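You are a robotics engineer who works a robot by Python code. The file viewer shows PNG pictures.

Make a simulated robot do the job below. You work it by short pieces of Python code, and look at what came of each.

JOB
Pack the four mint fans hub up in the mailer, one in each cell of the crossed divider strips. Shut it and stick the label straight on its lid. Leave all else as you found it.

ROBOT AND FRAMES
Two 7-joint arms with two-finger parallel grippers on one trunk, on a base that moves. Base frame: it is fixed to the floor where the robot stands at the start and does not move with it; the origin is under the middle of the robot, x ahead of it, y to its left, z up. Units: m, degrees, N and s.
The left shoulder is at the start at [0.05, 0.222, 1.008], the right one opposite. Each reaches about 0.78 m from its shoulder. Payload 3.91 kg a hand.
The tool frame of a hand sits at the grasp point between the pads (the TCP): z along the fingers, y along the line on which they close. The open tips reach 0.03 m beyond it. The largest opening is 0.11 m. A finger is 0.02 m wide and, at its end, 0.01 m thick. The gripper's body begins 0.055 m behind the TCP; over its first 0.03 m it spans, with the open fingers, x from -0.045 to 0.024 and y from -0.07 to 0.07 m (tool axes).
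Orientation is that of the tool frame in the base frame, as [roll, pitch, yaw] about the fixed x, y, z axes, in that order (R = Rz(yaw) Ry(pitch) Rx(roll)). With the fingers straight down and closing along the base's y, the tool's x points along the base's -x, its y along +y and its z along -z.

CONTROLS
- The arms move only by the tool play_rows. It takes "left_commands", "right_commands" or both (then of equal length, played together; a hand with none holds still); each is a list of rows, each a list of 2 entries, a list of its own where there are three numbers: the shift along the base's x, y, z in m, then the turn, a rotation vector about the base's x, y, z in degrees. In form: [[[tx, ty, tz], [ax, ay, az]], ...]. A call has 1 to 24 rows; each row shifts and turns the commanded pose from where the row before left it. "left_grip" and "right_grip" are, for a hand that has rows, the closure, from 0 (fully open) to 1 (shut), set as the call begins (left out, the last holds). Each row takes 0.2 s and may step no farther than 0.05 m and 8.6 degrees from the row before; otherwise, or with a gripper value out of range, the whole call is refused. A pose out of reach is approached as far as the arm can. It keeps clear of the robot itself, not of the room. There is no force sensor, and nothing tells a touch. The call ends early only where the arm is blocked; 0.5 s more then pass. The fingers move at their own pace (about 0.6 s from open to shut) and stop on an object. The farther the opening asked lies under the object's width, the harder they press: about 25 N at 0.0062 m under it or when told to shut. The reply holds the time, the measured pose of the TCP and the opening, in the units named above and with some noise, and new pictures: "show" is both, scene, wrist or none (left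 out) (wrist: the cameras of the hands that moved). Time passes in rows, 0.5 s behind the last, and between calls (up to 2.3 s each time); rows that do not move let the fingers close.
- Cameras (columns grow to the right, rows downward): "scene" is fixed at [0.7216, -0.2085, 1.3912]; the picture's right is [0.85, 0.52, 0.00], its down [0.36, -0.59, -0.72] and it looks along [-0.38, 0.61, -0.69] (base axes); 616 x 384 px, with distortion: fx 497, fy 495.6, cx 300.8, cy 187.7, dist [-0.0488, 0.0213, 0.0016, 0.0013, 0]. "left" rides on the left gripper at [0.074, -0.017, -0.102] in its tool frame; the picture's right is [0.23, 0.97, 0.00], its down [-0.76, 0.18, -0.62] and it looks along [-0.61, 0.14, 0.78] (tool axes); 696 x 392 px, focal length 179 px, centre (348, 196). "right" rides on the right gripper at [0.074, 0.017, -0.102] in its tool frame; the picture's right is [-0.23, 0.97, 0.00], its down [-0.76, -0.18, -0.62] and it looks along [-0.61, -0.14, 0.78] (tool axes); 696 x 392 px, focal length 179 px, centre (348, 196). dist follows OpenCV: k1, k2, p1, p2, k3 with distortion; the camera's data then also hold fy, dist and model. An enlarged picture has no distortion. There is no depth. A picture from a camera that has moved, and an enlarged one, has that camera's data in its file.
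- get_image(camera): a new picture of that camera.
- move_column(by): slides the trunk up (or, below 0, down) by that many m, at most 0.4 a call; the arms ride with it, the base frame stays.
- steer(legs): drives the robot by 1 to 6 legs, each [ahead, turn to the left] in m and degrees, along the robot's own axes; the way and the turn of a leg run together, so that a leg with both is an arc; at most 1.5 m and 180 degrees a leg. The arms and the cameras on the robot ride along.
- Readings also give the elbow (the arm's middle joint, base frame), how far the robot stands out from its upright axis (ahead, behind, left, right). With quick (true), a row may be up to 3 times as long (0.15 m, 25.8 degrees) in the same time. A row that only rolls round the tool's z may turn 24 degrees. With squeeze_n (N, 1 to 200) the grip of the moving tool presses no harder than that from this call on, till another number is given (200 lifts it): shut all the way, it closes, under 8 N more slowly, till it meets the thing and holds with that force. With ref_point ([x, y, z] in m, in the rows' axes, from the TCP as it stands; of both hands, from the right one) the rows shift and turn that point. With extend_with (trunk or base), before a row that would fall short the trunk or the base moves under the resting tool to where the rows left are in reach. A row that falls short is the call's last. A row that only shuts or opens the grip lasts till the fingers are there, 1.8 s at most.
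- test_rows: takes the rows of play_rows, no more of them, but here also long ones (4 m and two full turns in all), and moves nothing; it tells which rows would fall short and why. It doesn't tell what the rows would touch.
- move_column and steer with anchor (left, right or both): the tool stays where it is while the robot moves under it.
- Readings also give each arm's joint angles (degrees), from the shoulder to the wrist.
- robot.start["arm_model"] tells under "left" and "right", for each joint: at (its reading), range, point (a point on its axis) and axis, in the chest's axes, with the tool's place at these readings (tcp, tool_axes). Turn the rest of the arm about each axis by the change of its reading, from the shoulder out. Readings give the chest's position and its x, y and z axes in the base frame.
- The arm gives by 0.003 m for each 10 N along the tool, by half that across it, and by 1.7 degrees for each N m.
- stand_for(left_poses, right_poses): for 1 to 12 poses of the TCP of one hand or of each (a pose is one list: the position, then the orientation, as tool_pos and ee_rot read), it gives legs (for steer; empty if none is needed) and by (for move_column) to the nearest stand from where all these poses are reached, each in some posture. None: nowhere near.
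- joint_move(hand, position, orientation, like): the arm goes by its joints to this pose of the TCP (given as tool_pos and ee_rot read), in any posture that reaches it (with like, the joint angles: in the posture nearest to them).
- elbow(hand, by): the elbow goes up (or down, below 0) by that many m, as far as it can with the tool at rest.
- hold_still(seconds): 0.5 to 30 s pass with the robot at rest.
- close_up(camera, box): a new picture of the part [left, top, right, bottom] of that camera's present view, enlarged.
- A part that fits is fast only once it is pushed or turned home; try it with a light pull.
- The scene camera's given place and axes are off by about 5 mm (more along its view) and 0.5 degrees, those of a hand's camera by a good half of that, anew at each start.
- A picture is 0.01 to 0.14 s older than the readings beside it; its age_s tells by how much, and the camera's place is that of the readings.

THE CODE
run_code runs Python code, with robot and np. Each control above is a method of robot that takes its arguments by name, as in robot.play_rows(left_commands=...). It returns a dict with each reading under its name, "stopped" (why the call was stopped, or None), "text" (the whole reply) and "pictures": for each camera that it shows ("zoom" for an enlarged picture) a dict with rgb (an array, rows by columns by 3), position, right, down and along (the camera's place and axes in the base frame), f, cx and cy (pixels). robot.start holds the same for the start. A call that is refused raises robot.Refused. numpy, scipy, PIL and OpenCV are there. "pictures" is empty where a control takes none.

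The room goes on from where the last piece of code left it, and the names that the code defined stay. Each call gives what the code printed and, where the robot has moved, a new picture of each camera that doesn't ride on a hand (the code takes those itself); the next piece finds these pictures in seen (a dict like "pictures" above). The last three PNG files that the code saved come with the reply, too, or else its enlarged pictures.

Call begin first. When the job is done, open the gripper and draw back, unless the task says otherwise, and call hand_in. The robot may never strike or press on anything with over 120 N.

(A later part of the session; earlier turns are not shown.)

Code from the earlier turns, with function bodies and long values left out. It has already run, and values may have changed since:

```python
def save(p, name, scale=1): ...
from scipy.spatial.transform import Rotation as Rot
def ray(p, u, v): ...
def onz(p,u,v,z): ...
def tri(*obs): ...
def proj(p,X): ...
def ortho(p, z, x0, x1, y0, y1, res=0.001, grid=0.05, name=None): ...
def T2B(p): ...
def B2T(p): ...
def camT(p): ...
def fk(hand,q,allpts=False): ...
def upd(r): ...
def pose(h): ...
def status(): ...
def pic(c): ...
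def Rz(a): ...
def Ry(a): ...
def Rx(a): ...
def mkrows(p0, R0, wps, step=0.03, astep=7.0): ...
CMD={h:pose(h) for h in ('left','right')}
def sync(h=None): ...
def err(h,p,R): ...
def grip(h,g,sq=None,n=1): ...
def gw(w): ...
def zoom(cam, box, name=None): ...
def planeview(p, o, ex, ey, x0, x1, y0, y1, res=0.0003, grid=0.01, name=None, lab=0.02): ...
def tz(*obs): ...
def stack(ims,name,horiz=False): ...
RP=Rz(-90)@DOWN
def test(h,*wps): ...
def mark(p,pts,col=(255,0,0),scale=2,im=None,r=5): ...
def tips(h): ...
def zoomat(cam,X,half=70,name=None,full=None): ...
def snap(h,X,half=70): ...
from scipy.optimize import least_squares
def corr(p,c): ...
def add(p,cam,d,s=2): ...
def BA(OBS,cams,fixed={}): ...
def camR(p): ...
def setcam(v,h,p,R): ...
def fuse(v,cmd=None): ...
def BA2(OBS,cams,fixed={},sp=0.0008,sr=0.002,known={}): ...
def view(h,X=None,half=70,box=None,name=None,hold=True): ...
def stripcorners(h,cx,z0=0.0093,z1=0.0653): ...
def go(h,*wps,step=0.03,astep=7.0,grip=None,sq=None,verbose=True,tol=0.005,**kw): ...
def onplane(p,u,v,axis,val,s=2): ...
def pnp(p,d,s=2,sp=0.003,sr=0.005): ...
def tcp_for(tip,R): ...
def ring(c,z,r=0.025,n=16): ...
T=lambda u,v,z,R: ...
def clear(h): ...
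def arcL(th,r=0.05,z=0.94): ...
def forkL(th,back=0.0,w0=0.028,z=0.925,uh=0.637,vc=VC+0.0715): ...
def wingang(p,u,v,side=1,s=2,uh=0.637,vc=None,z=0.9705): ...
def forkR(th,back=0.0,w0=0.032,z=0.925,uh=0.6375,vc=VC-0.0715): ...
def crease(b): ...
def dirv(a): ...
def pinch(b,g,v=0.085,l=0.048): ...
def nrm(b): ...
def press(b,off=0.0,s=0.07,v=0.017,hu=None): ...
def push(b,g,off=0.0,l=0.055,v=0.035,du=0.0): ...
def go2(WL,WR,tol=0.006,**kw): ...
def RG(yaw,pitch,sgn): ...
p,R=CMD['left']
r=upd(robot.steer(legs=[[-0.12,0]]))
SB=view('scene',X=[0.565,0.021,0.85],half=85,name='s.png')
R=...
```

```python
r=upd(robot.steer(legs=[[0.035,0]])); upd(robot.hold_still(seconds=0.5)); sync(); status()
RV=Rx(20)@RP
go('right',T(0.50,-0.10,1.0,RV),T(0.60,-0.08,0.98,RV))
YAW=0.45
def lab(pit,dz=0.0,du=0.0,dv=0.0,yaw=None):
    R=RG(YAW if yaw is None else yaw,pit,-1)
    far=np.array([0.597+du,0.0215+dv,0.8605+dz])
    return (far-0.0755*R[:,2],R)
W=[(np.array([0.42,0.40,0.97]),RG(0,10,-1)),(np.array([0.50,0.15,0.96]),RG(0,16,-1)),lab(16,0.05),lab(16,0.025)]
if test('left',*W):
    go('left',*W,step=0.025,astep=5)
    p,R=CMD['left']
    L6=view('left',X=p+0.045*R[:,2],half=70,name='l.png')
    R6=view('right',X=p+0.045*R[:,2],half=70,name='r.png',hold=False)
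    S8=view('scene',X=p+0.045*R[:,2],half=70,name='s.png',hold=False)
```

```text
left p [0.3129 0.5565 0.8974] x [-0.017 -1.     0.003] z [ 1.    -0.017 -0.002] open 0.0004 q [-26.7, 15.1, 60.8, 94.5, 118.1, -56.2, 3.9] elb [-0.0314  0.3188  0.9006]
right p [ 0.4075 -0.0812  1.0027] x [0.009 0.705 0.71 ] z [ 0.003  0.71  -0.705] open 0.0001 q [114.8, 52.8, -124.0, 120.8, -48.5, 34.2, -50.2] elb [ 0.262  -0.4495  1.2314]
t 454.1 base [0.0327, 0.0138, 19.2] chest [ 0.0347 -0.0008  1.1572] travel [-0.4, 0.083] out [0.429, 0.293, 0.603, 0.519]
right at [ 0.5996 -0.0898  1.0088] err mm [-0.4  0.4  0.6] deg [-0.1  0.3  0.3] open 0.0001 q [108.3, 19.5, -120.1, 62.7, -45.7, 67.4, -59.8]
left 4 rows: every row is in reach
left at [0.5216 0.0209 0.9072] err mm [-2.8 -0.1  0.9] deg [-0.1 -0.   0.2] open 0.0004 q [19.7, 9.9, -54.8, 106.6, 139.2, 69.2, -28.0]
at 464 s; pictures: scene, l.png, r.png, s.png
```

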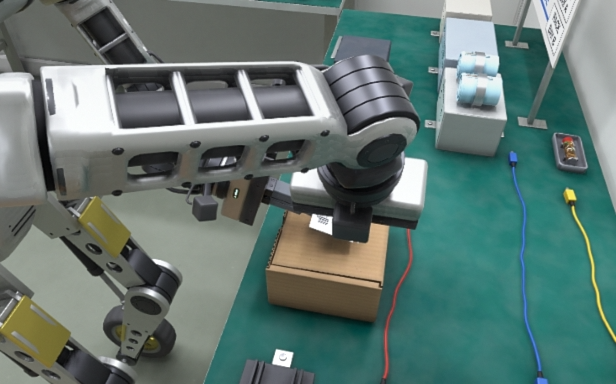

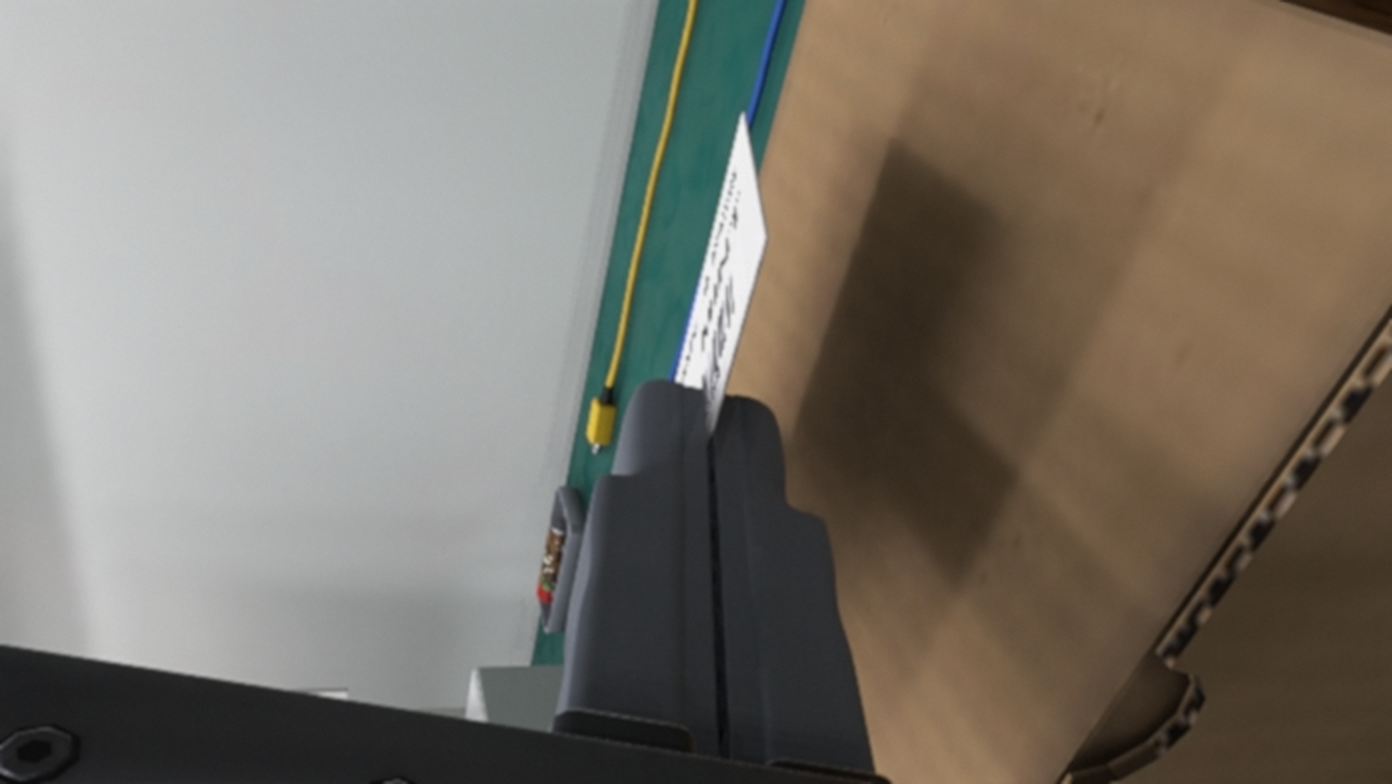

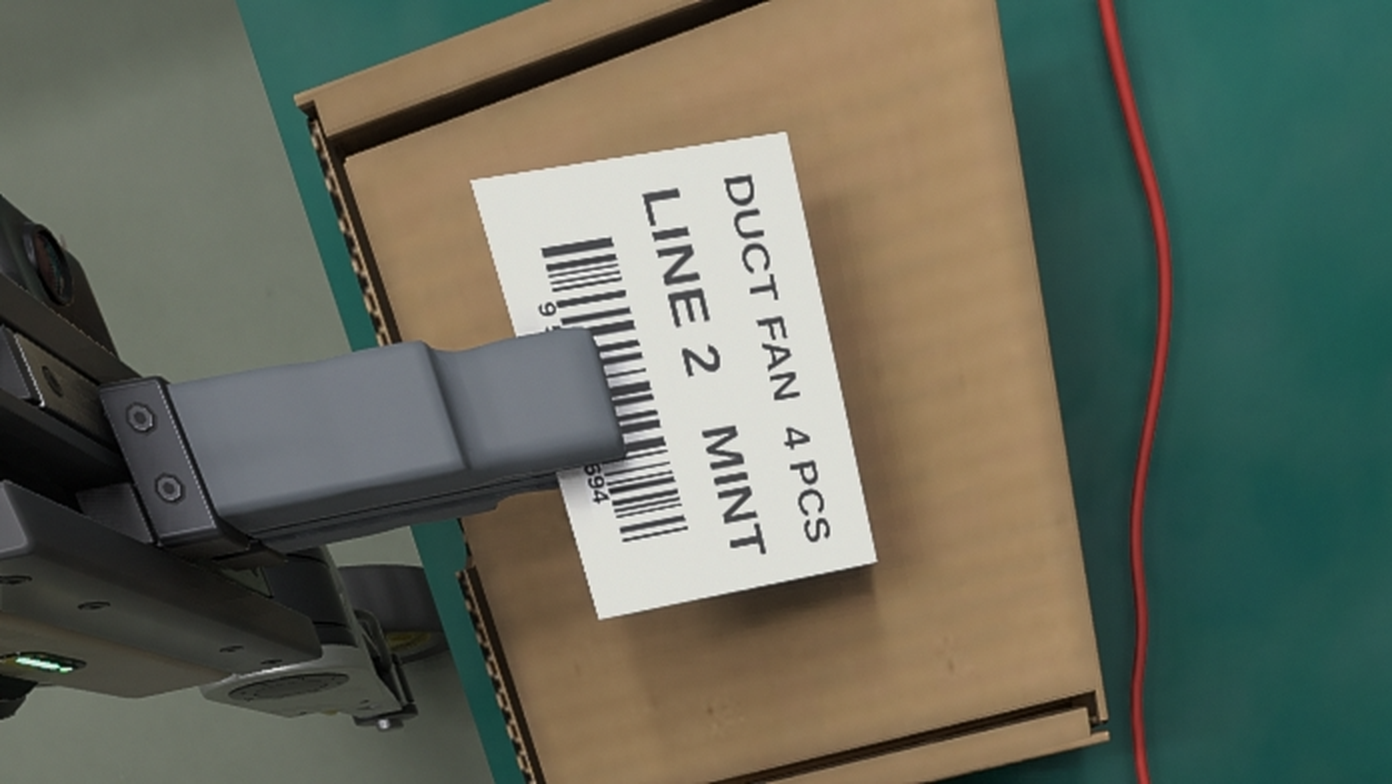

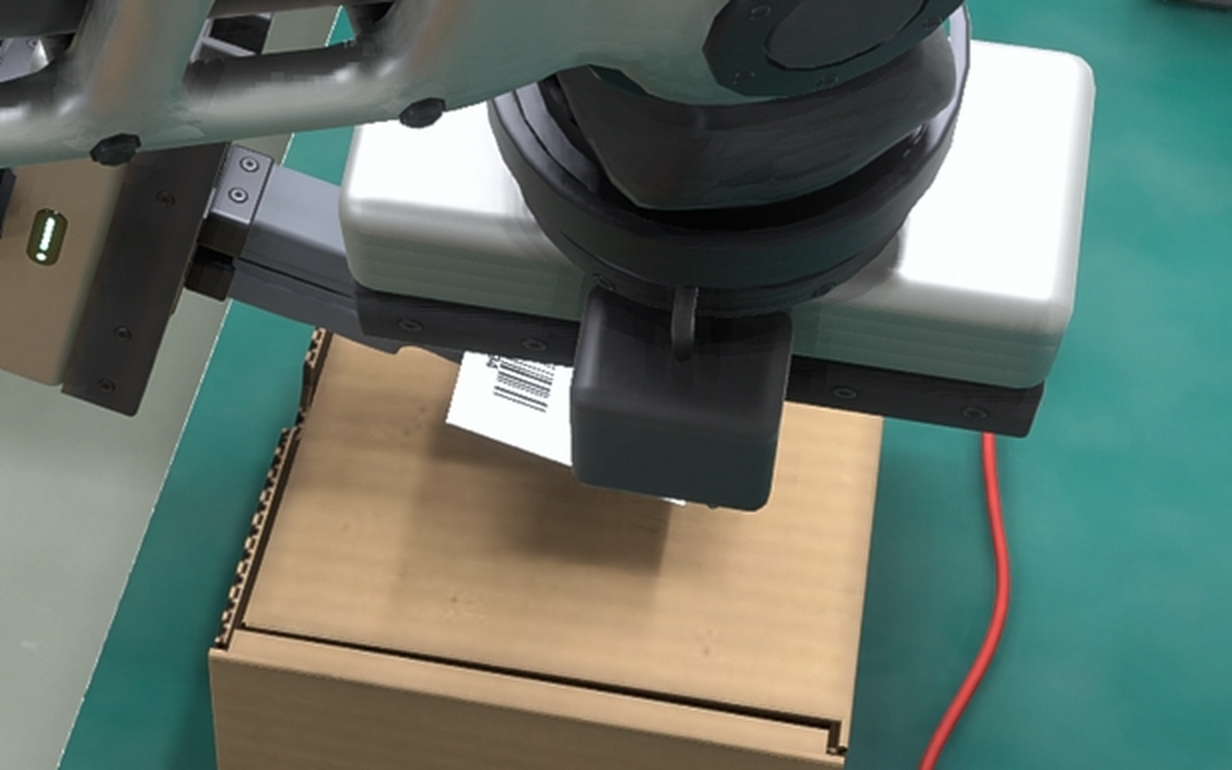

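```python
print('near right',tz((R6,598,619,2),(L6,767,238,2)),tz((R6,598,619,2),(S8,446,422,2)))
print('far right',tz((R6,877,561,2),(L6,744,112,2)),tz((R6,877,561,2),(S8,685,504,2)))
print('speck',tz((R6,950,665,2),(S8,707,650,2),(L6,1098,118,2)),tz((R6,950,665,2),(S8,707,650,2)))
print('speck2',tz((R6,577,668,2),(S8,345,526,2)))
print('lid FL',tz((R6,345,157,2),(SB,431,153,2)))
print('wall FL',tz((R6,295,97,2),(SB,423,123,2)))
print('wall BR',tz((R6,1108,741,2),(SB,820,602,2)))
def fitlabel(p,px,x0):
    C=np.array([[-.03,-.038,0],[.03,-.038,0],[.03,.038,0],[-.03,.038,0]])
    def res(x):
        R=Rot.from_euler('xyz',x[3:],degrees=True).as_matrix()
        return (proj(p,C@R.T+x[:3])*2-np.array(px)).ravel()
    s=least_squares(res,x0); R=Rot.from_euler('xyz',s.x[3:],degrees=True).as_matrix()
    print('centre',s.x[:3],'rpy',s.x[3:].round(2),'res',np.abs(s.fun).max().round(1)); print(C@R.T+s.x[:3])
    return s.x
x=fitlabel(R6,[(598,619),(877,561),(787,131),(471,181)],[0.567,0.02,0.89,0,16,0])
a=onplane(R6,996,0,2,0.8615);b=onplane(R6,1104,700,2,0.8615);d=a-b;print('lid back edge',a,b,np.degrees(np.arctan2(d[1],d[0]))-90)
a=onplane(R6,345,157,2,0.859);b=onplane(R6,543,780,2,0.859);d=a-b;print('lid front edge',a,b,np.degrees(np.arctan2(d[1],d[0]))-90)
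print(pose('left')[0],CMD['left'][0])
```

```text
near right (array([ 0.5377, -0.0154,  0.9025]), [0.0003, 0.0003]) (array([ 0.5379, -0.0157,  0.9028]), [0.0, 0.0])
far right (array([ 0.5959, -0.0153,  0.886 ]), [0.0003, 0.0003]) (array([ 0.5959, -0.0158,  0.8875]), [0.0002, 0.0002])
speck (array([ 0.6019, -0.0248,  0.8245]), [0.0102, 0.0129, 0.0086]) (array([ 0.6058, -0.0376,  0.8621]), [0.0001, 0.0001])
speck2 (array([ 0.5132, -0.0172,  0.8596]), [0.0001, 0.0001])
lid FL (array([0.4941, 0.0967, 0.8556]), [0.0001, 0.0001])
wall FL (array([0.4888, 0.1076, 0.8586]), [0.0, 0.0])
wall BR (array([ 0.6404, -0.063 ,  0.864 ]), [0.0002, 0.0002])
centre [0.5672 0.0221 0.8956] rpy [-0.65 15.34 -0.11] res 0.2
[[ 0.5383 -0.0159  0.9039]
 [ 0.5961 -0.016   0.8881]
 [ 0.5961  0.06    0.8872]
 [ 0.5382  0.0601  0.9031]]
lid back edge [0.6407 0.0821 0.8615] [ 0.6409 -0.0535  0.8615] 0.1046456732499621
lid front edge [0.4957 0.0947 0.859 ] [ 0.495  -0.0411  0.859 ] -0.29187683750268434
[0.5217 0.0207 0.9074] [0.5244 0.0209 0.9063]
at 464 s; pictures: none, as the robot has not moved
```

```python
go('left',lab(16,0.003,du=0.001),step=0.005)
p,R=CMD['left']
L7=view('left',X=p+0.05*R[:,2]+[0,-0.015,0],half=45,name='l.png')
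R7=view('right',X=p+0.045*R[:,2],half=55,name='r.png',hold=False)
S9=view('scene',X=p+0.045*R[:,2]+[0,-0.03,0],half=35,name='s.png',hold=False)
```

```text
left at [0.5242 0.021  0.8866] err mm [-1.2  0.1  2.3] deg [-0.1 -0.   0.2] open 0.0004 q [18.6, 10.0, -55.3, 103.4, 137.0, 66.5, -24.8]
at 466 s; pictures: scene, l.png, r.png, s.png
```

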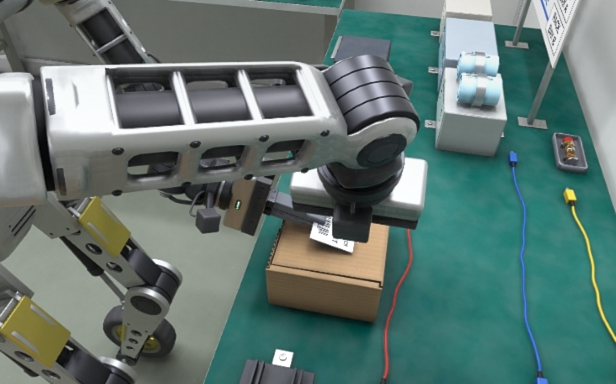

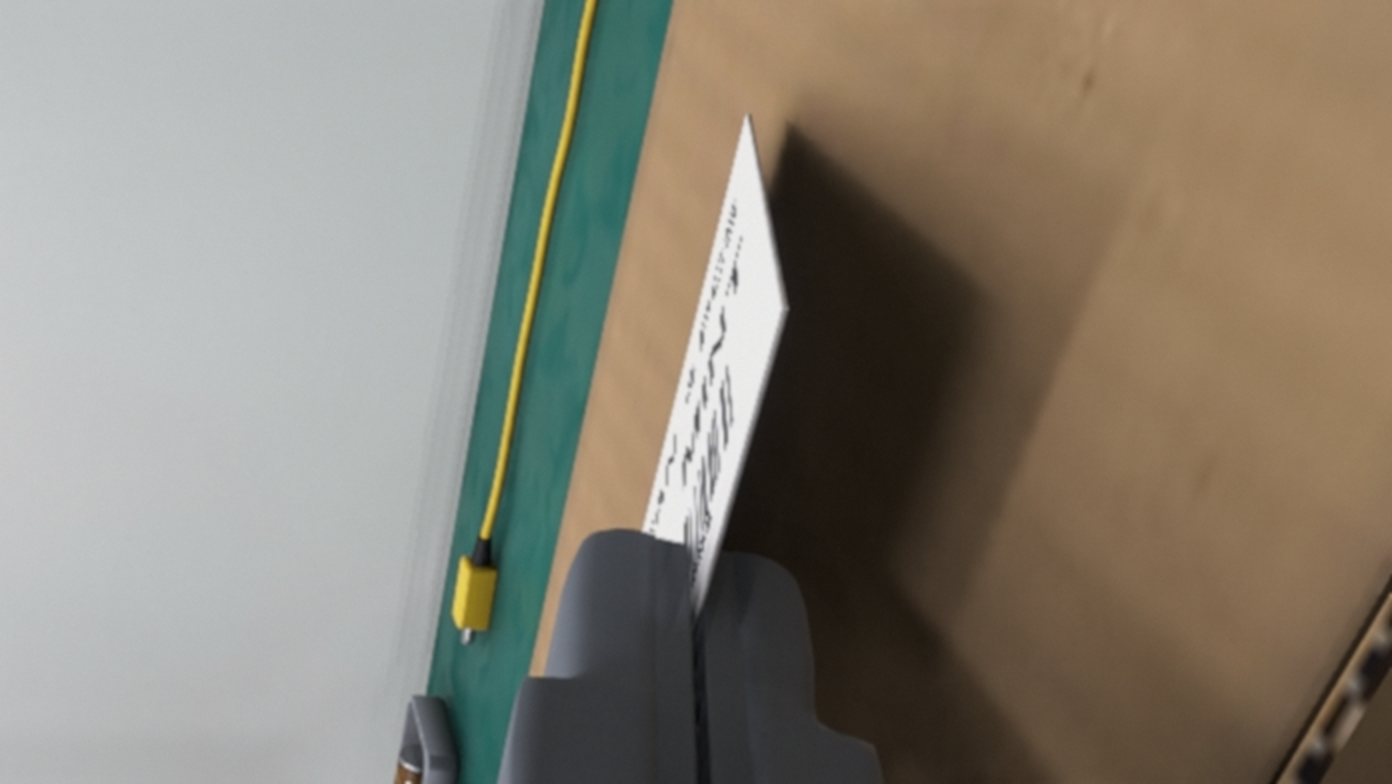

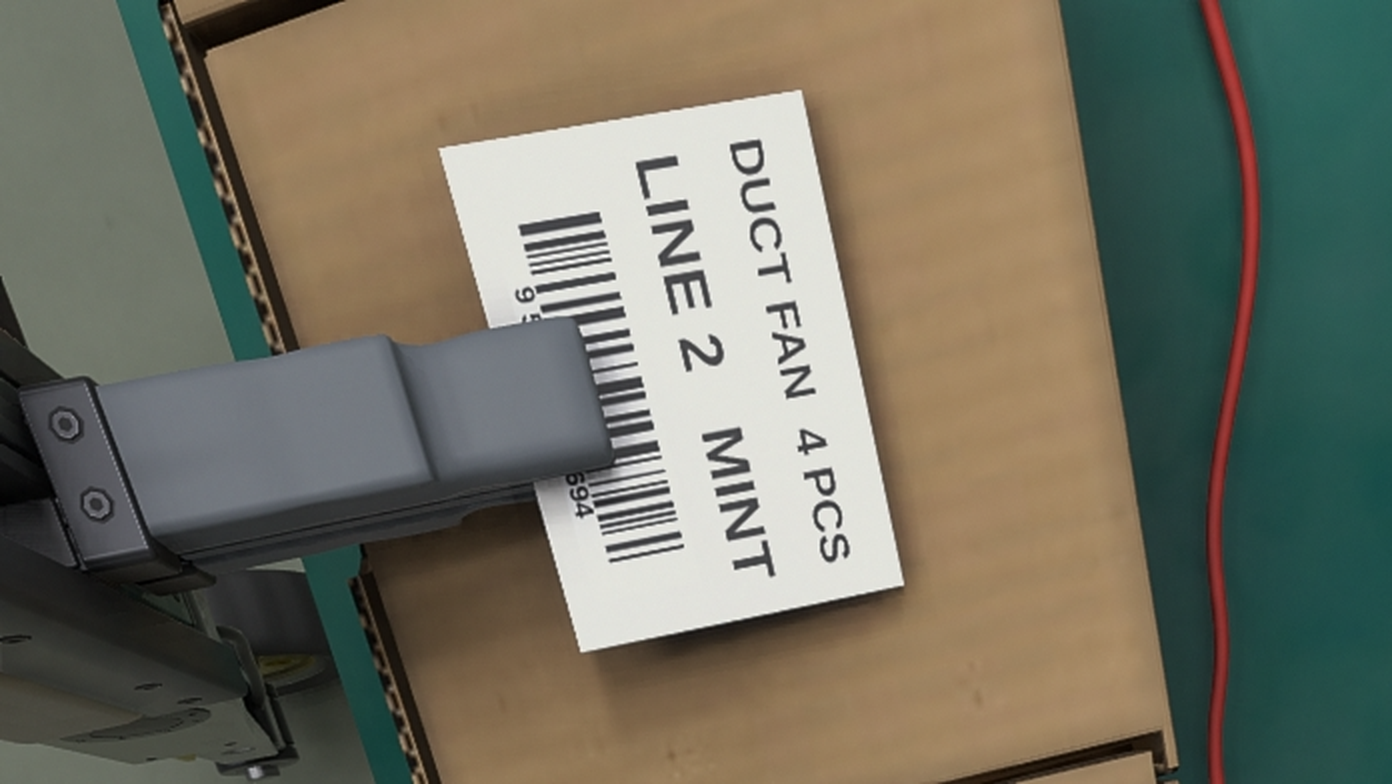

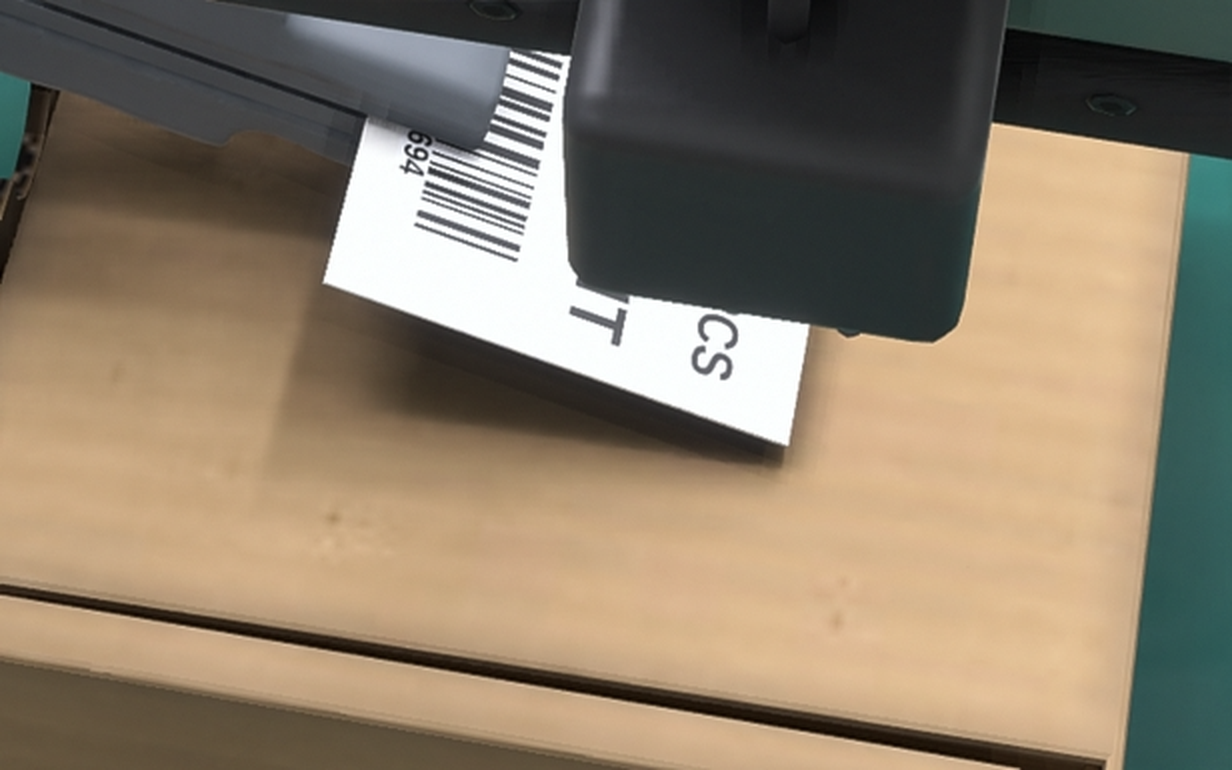

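```python
X,e=tz((R7,904,585,2),(L7,748,114,2));print(X,e, onplane(L7,792,122,0,X[0]-0.001))
go('left',lab(16,-0.001,du=0.001),step=0.002)
p,R=CMD['left']
L8=view('left',X=p+0.05*R[:,2]+[0,-0.015,0],half=45,name='l.png')
S10=view('scene',X=p+0.045*R[:,2]+[0,-0.03,0],half=35,name='s.png',hold=False)
```

```text
[ 0.5968 -0.0156  0.8648] [0.0004, 0.0004] [ 0.5958 -0.0154  0.8601]
left at [0.5232 0.0207 0.8829] err mm [-2.2 -0.2  2.6] deg [-0.1 -0.   0.2] open 0.0004 q [18.4, 10.0, -55.3, 102.9, 136.6, 66.1, -24.2]
at 467 s; pictures: scene, l.png, s.png
```

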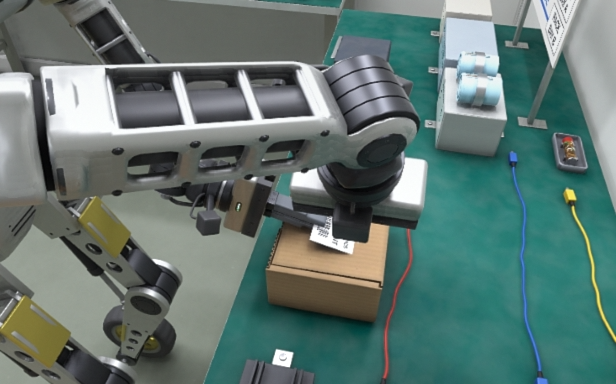

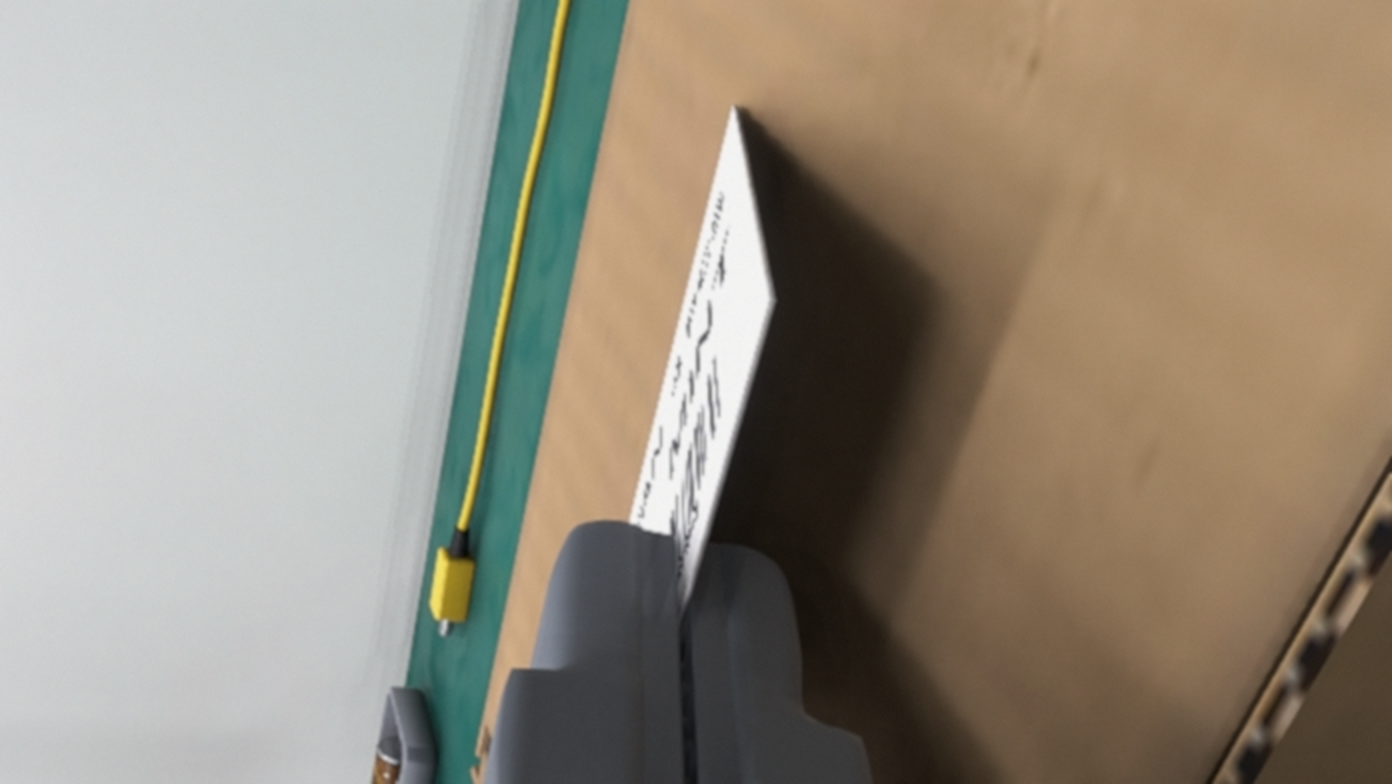

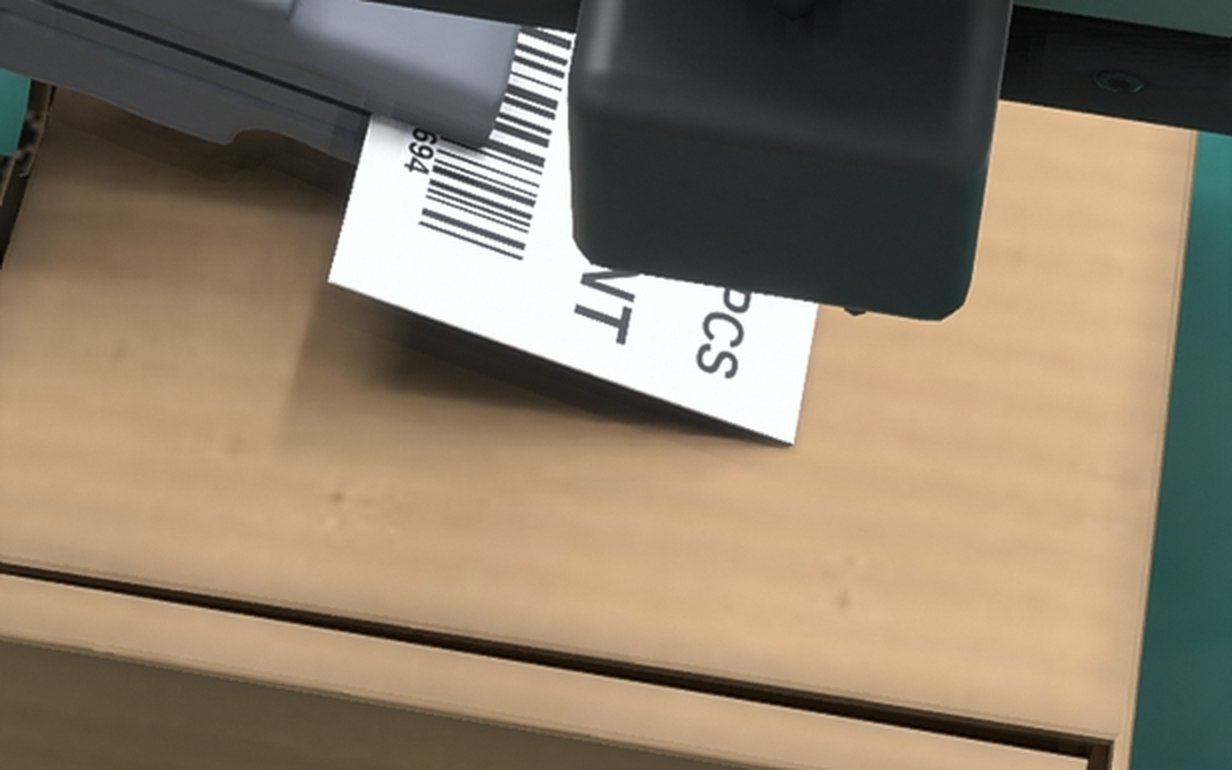

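```python
go('left',lab(16,-0.0016,du=0.001),step=0.002)
RQ=Ry(-8)@RP
print(RQ)
W=[T(0.61,-0.02,0.94,RQ),T(0.602,0.0215,0.90,RQ),T(0.601,0.0215,0.872,RQ)]
if test('right',*W,T(0.601,0.0215,0.858,RQ)):
    go('right',*W,step=0.012,astep=4)
    p,R=CMD['left']
    L9=view('left',X=p+0.065*R[:,2]+[0,-0.005,0.003],half=40,name='l.png')
    R9=view('right',X=[0.575,0.0215,0.865],half=70,name='r.png',hold=False)
    S11=view('scene',X=[0.575,0.01,0.865],half=45,name='s.png',hold=False)
```

```text
left at [0.5237 0.0209 0.8824] err mm [-1.8 -0.   2.7] deg [ 0.  -0.1  0. ] open 0.0004 q [18.4, 10.1, -55.3, 102.7, 136.5, 65.9, -24.1]
[[-0.      0.9903  0.1392]
 [ 1.      0.      0.    ]
 [-0.      0.1392 -0.9903]]
right 4 rows: every row is in reach
right at [0.596  0.0226 0.9019] err mm [-0.8  1.1  0.2] deg [-0.   0.3  0.2] open 0.0001 q [97.7, -7.2, -126.0, 49.2, -64.5, 63.5, -39.9]
at 472 s; pictures: scene, l.png, r.png, s.png
```

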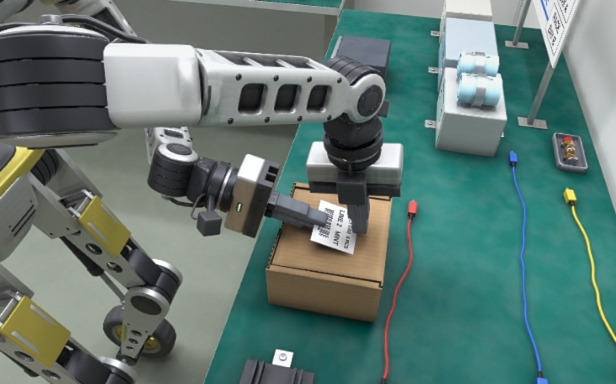

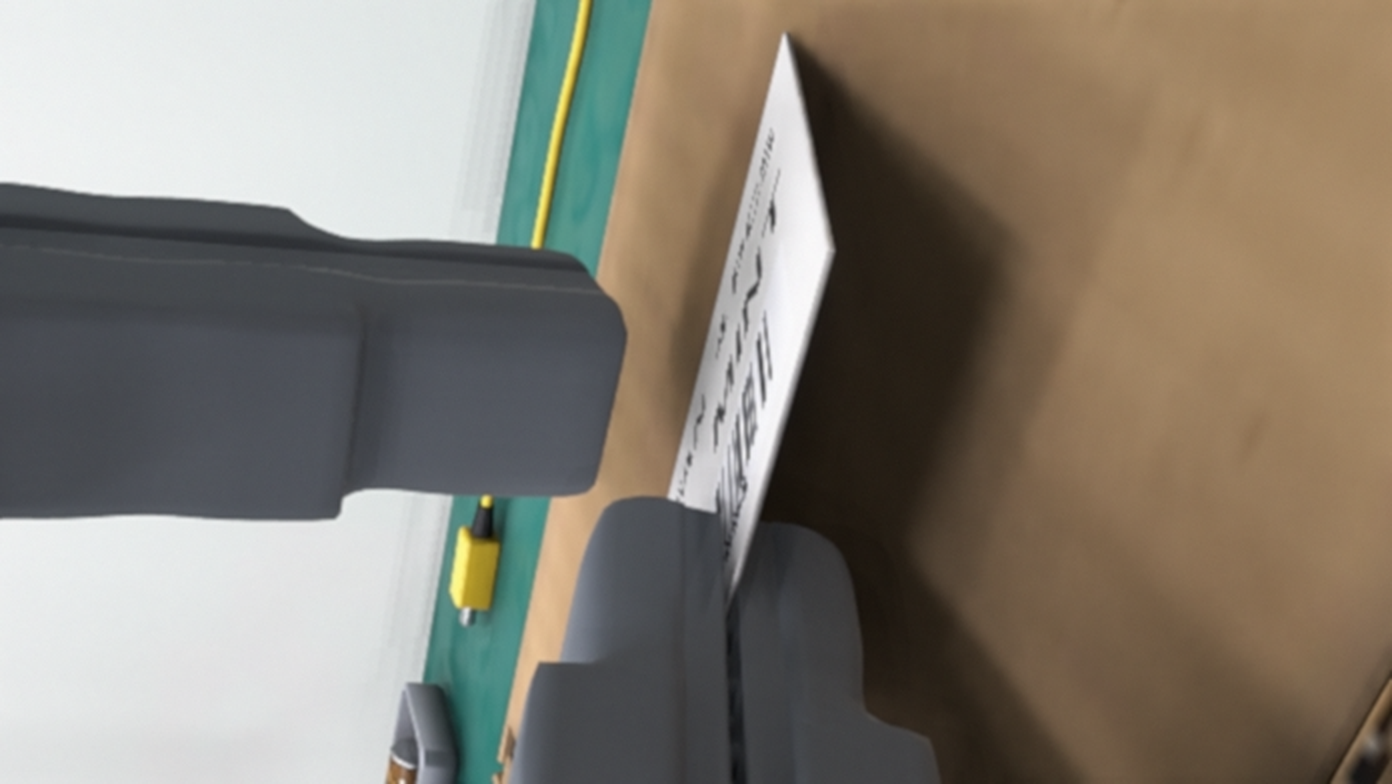

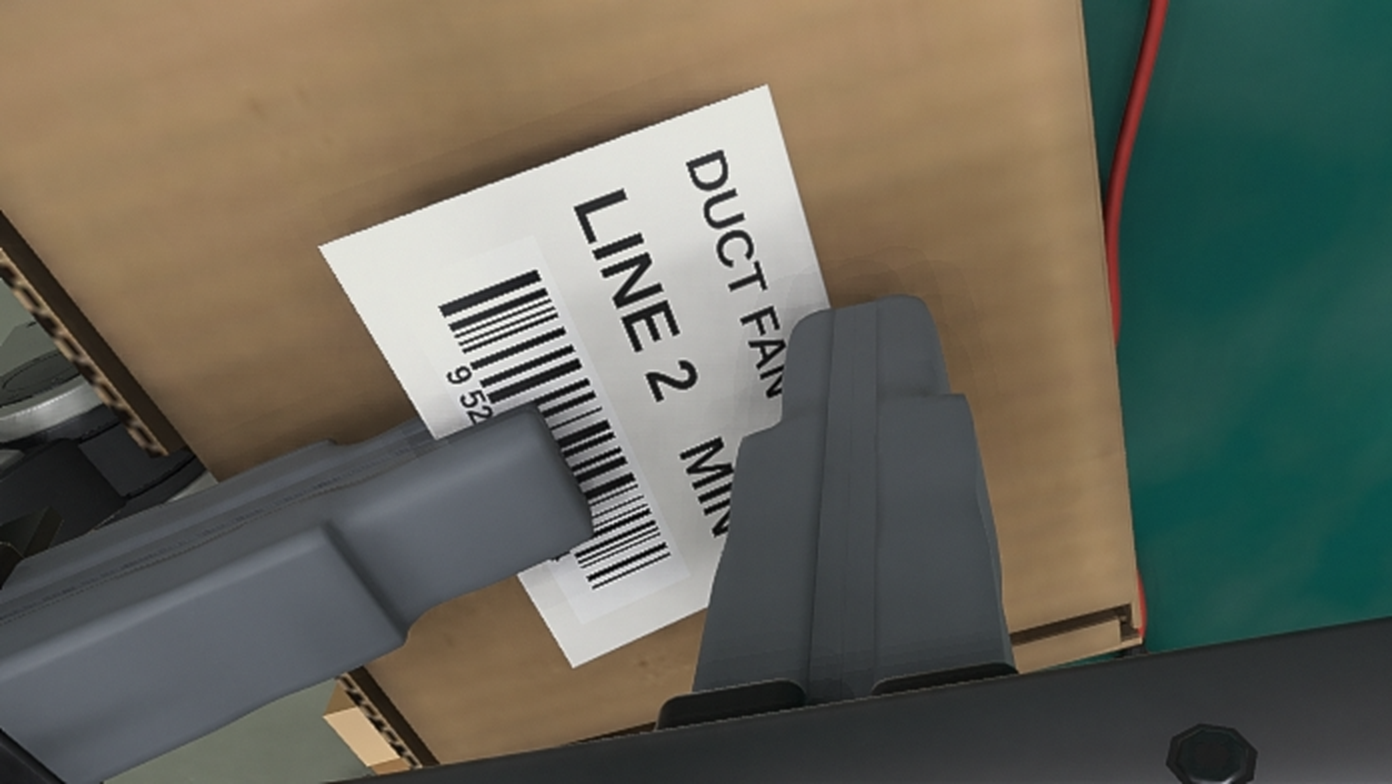

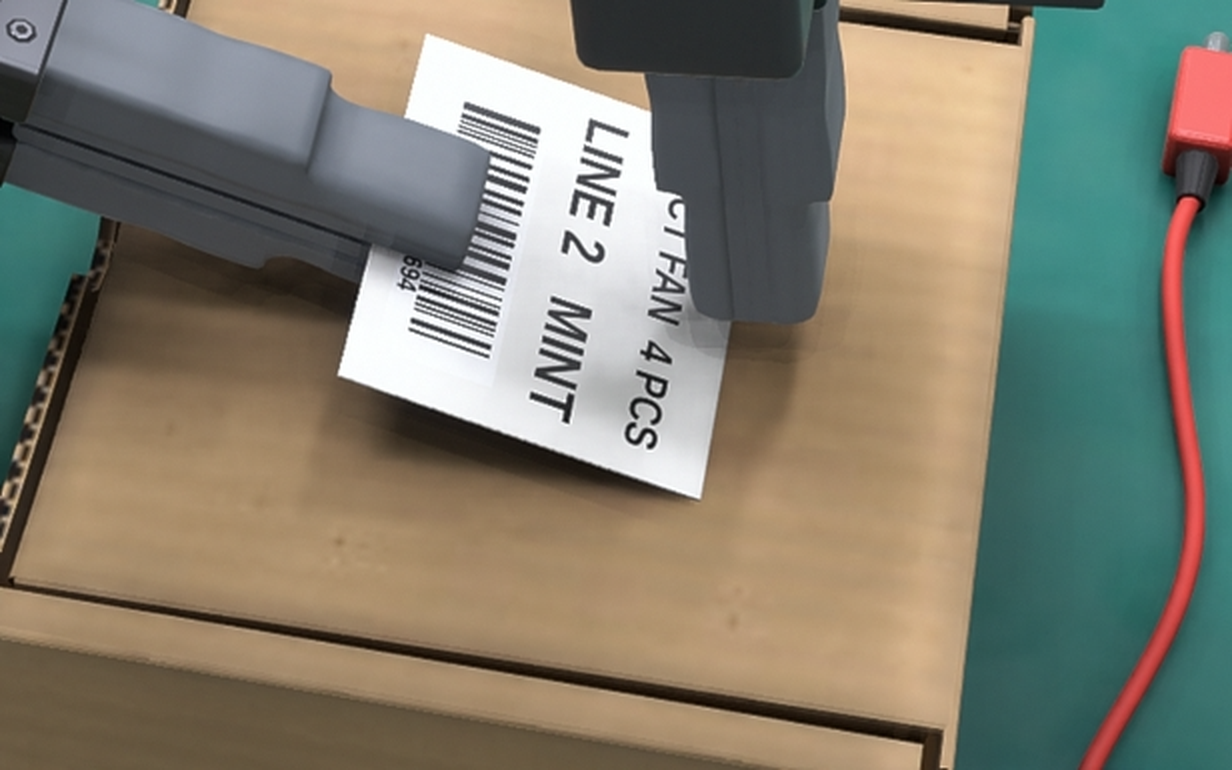

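```python
go('right',T(0.599,0.0205,0.865,RQ),step=0.003)
L10=view('left',X=[0.59,0.015,0.864],half=30,name='l0.png')
go('right',T(0.599,0.0205,0.863,RQ),step=0.001)
L11=view('left',X=[0.59,0.015,0.864],half=30,name='l.png')
S12=view('scene',X=[0.575,0.01,0.865],half=45,name='s.png',hold=False)
```

```text
right at [0.5961 0.0202 0.8947] err mm [ 1.3 -0.3 -0. ] deg [-0.   0.3  0.2] open 0.0001 q [97.2, -7.0, -126.4, 49.9, -65.0, 62.5, -39.4]
right at [0.5954 0.0209 0.8938] err mm [0.6 0.4 1.1] deg [-0.   0.3  0.2] open 0.0001 q [97.1, -7.0, -126.4, 49.9, -65.0, 62.5, -39.4]
at 474 s; pictures: scene, l0.png, l.png, s.png
```

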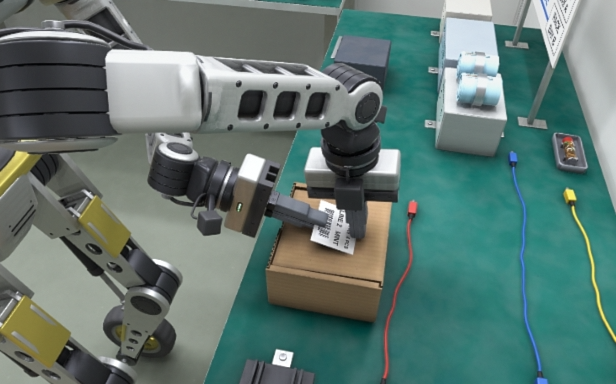

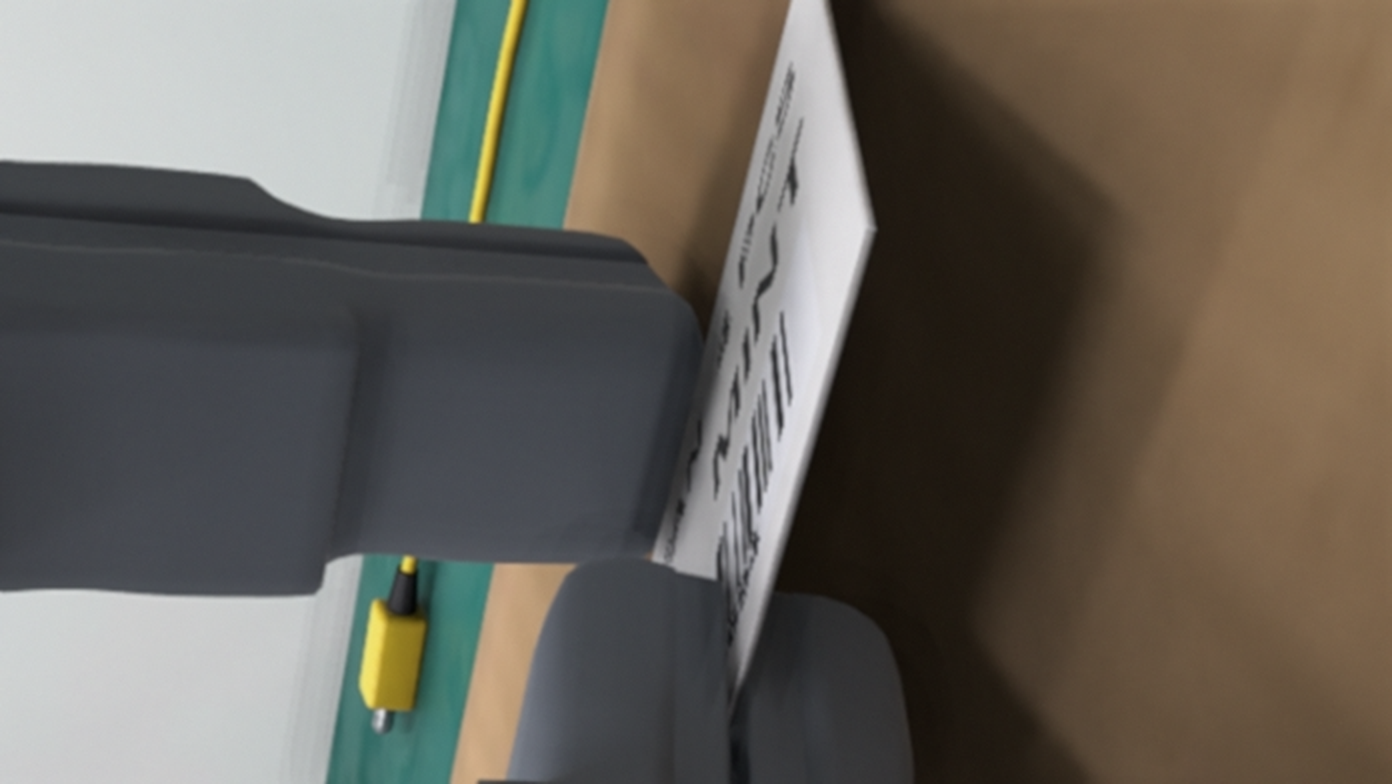

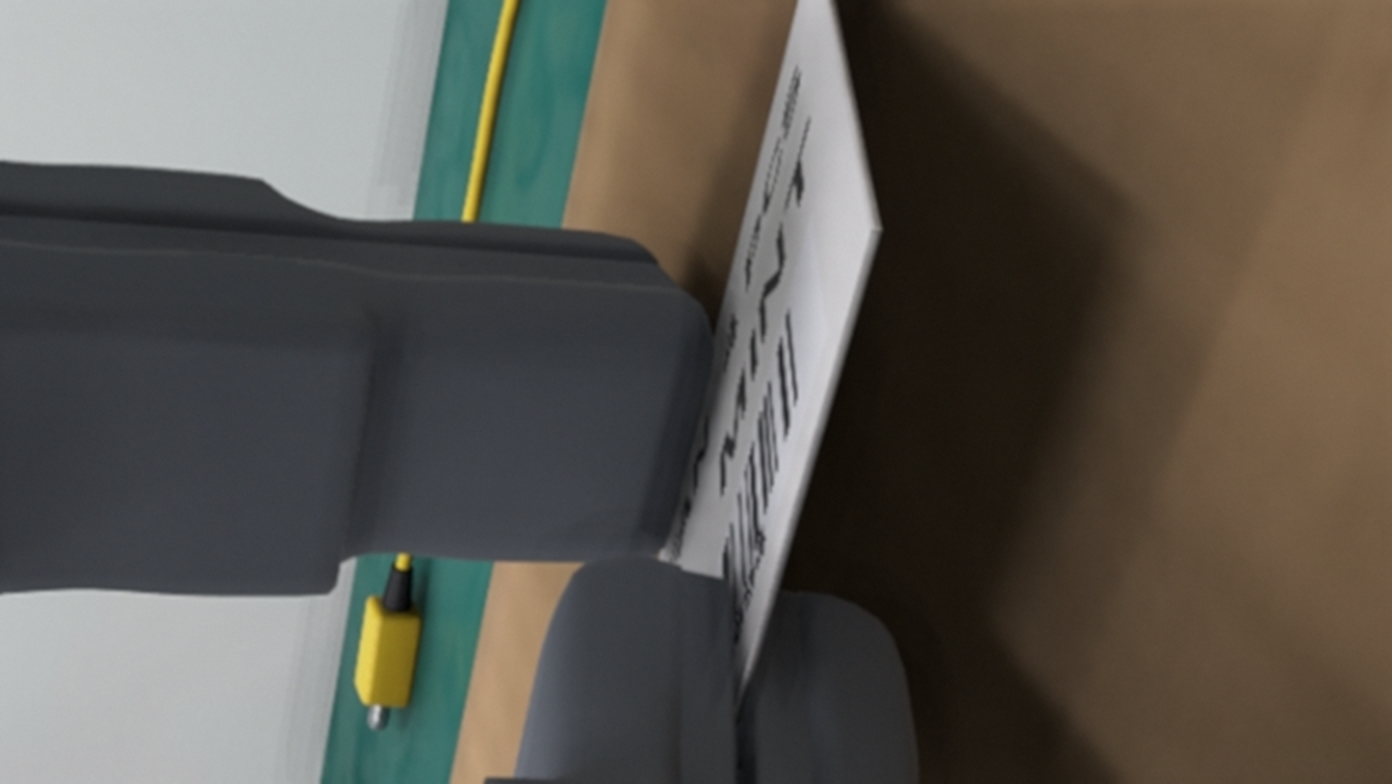

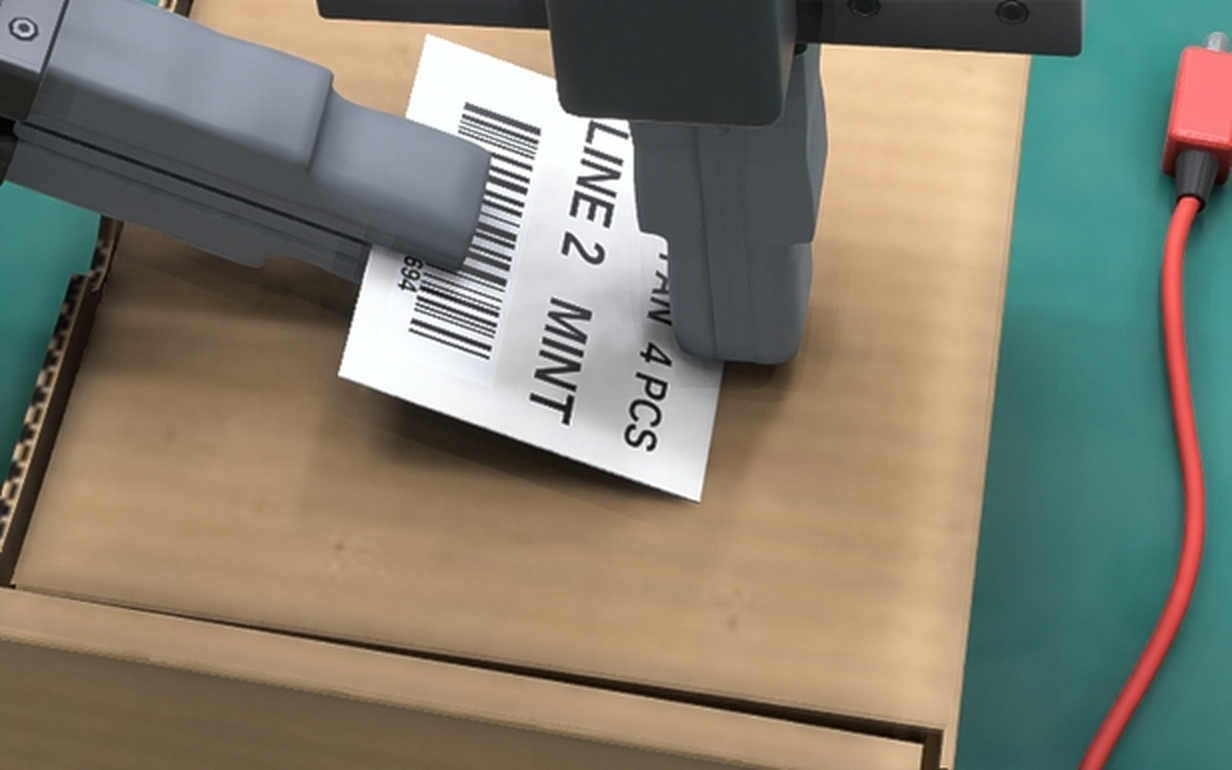

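```python
p,R=CMD['left']
go('left',(p-0.0015*R[:,1],R),grip=gw(0.005),step=0.001)
grip('left',gw(0.005),n=2)
S13=view('scene',X=[0.575,0.01,0.865],half=45,name='s0.png')
p,R=CMD['left']
go('left',(p-0.007*R[:,2],R),step=0.0015)
L12=view('left',X=[0.575,0.01,0.866],half=45,name='l.png')
S14=view('scene',X=[0.575,0.01,0.865],half=45,name='s.png',hold=False)
```

```text
left at [0.5248 0.0219 0.8831] err mm [-1.   0.9  1.9] deg [-0.1  0.2  0.1] open 0.004 q [19.1, 10.4, -55.9, 102.9, 137.5, 66.8, -24.1]
left opening 0.004
left at [0.5173 0.0215 0.8836] err mm [-1.8  0.6  0.5] deg [-0.1  0.2  0.1] open 0.004 q [18.4, 10.6, -56.2, 104.3, 137.1, 67.6, -24.5]
at 478 s; pictures: scene, s0.png, l.png, s.png
```

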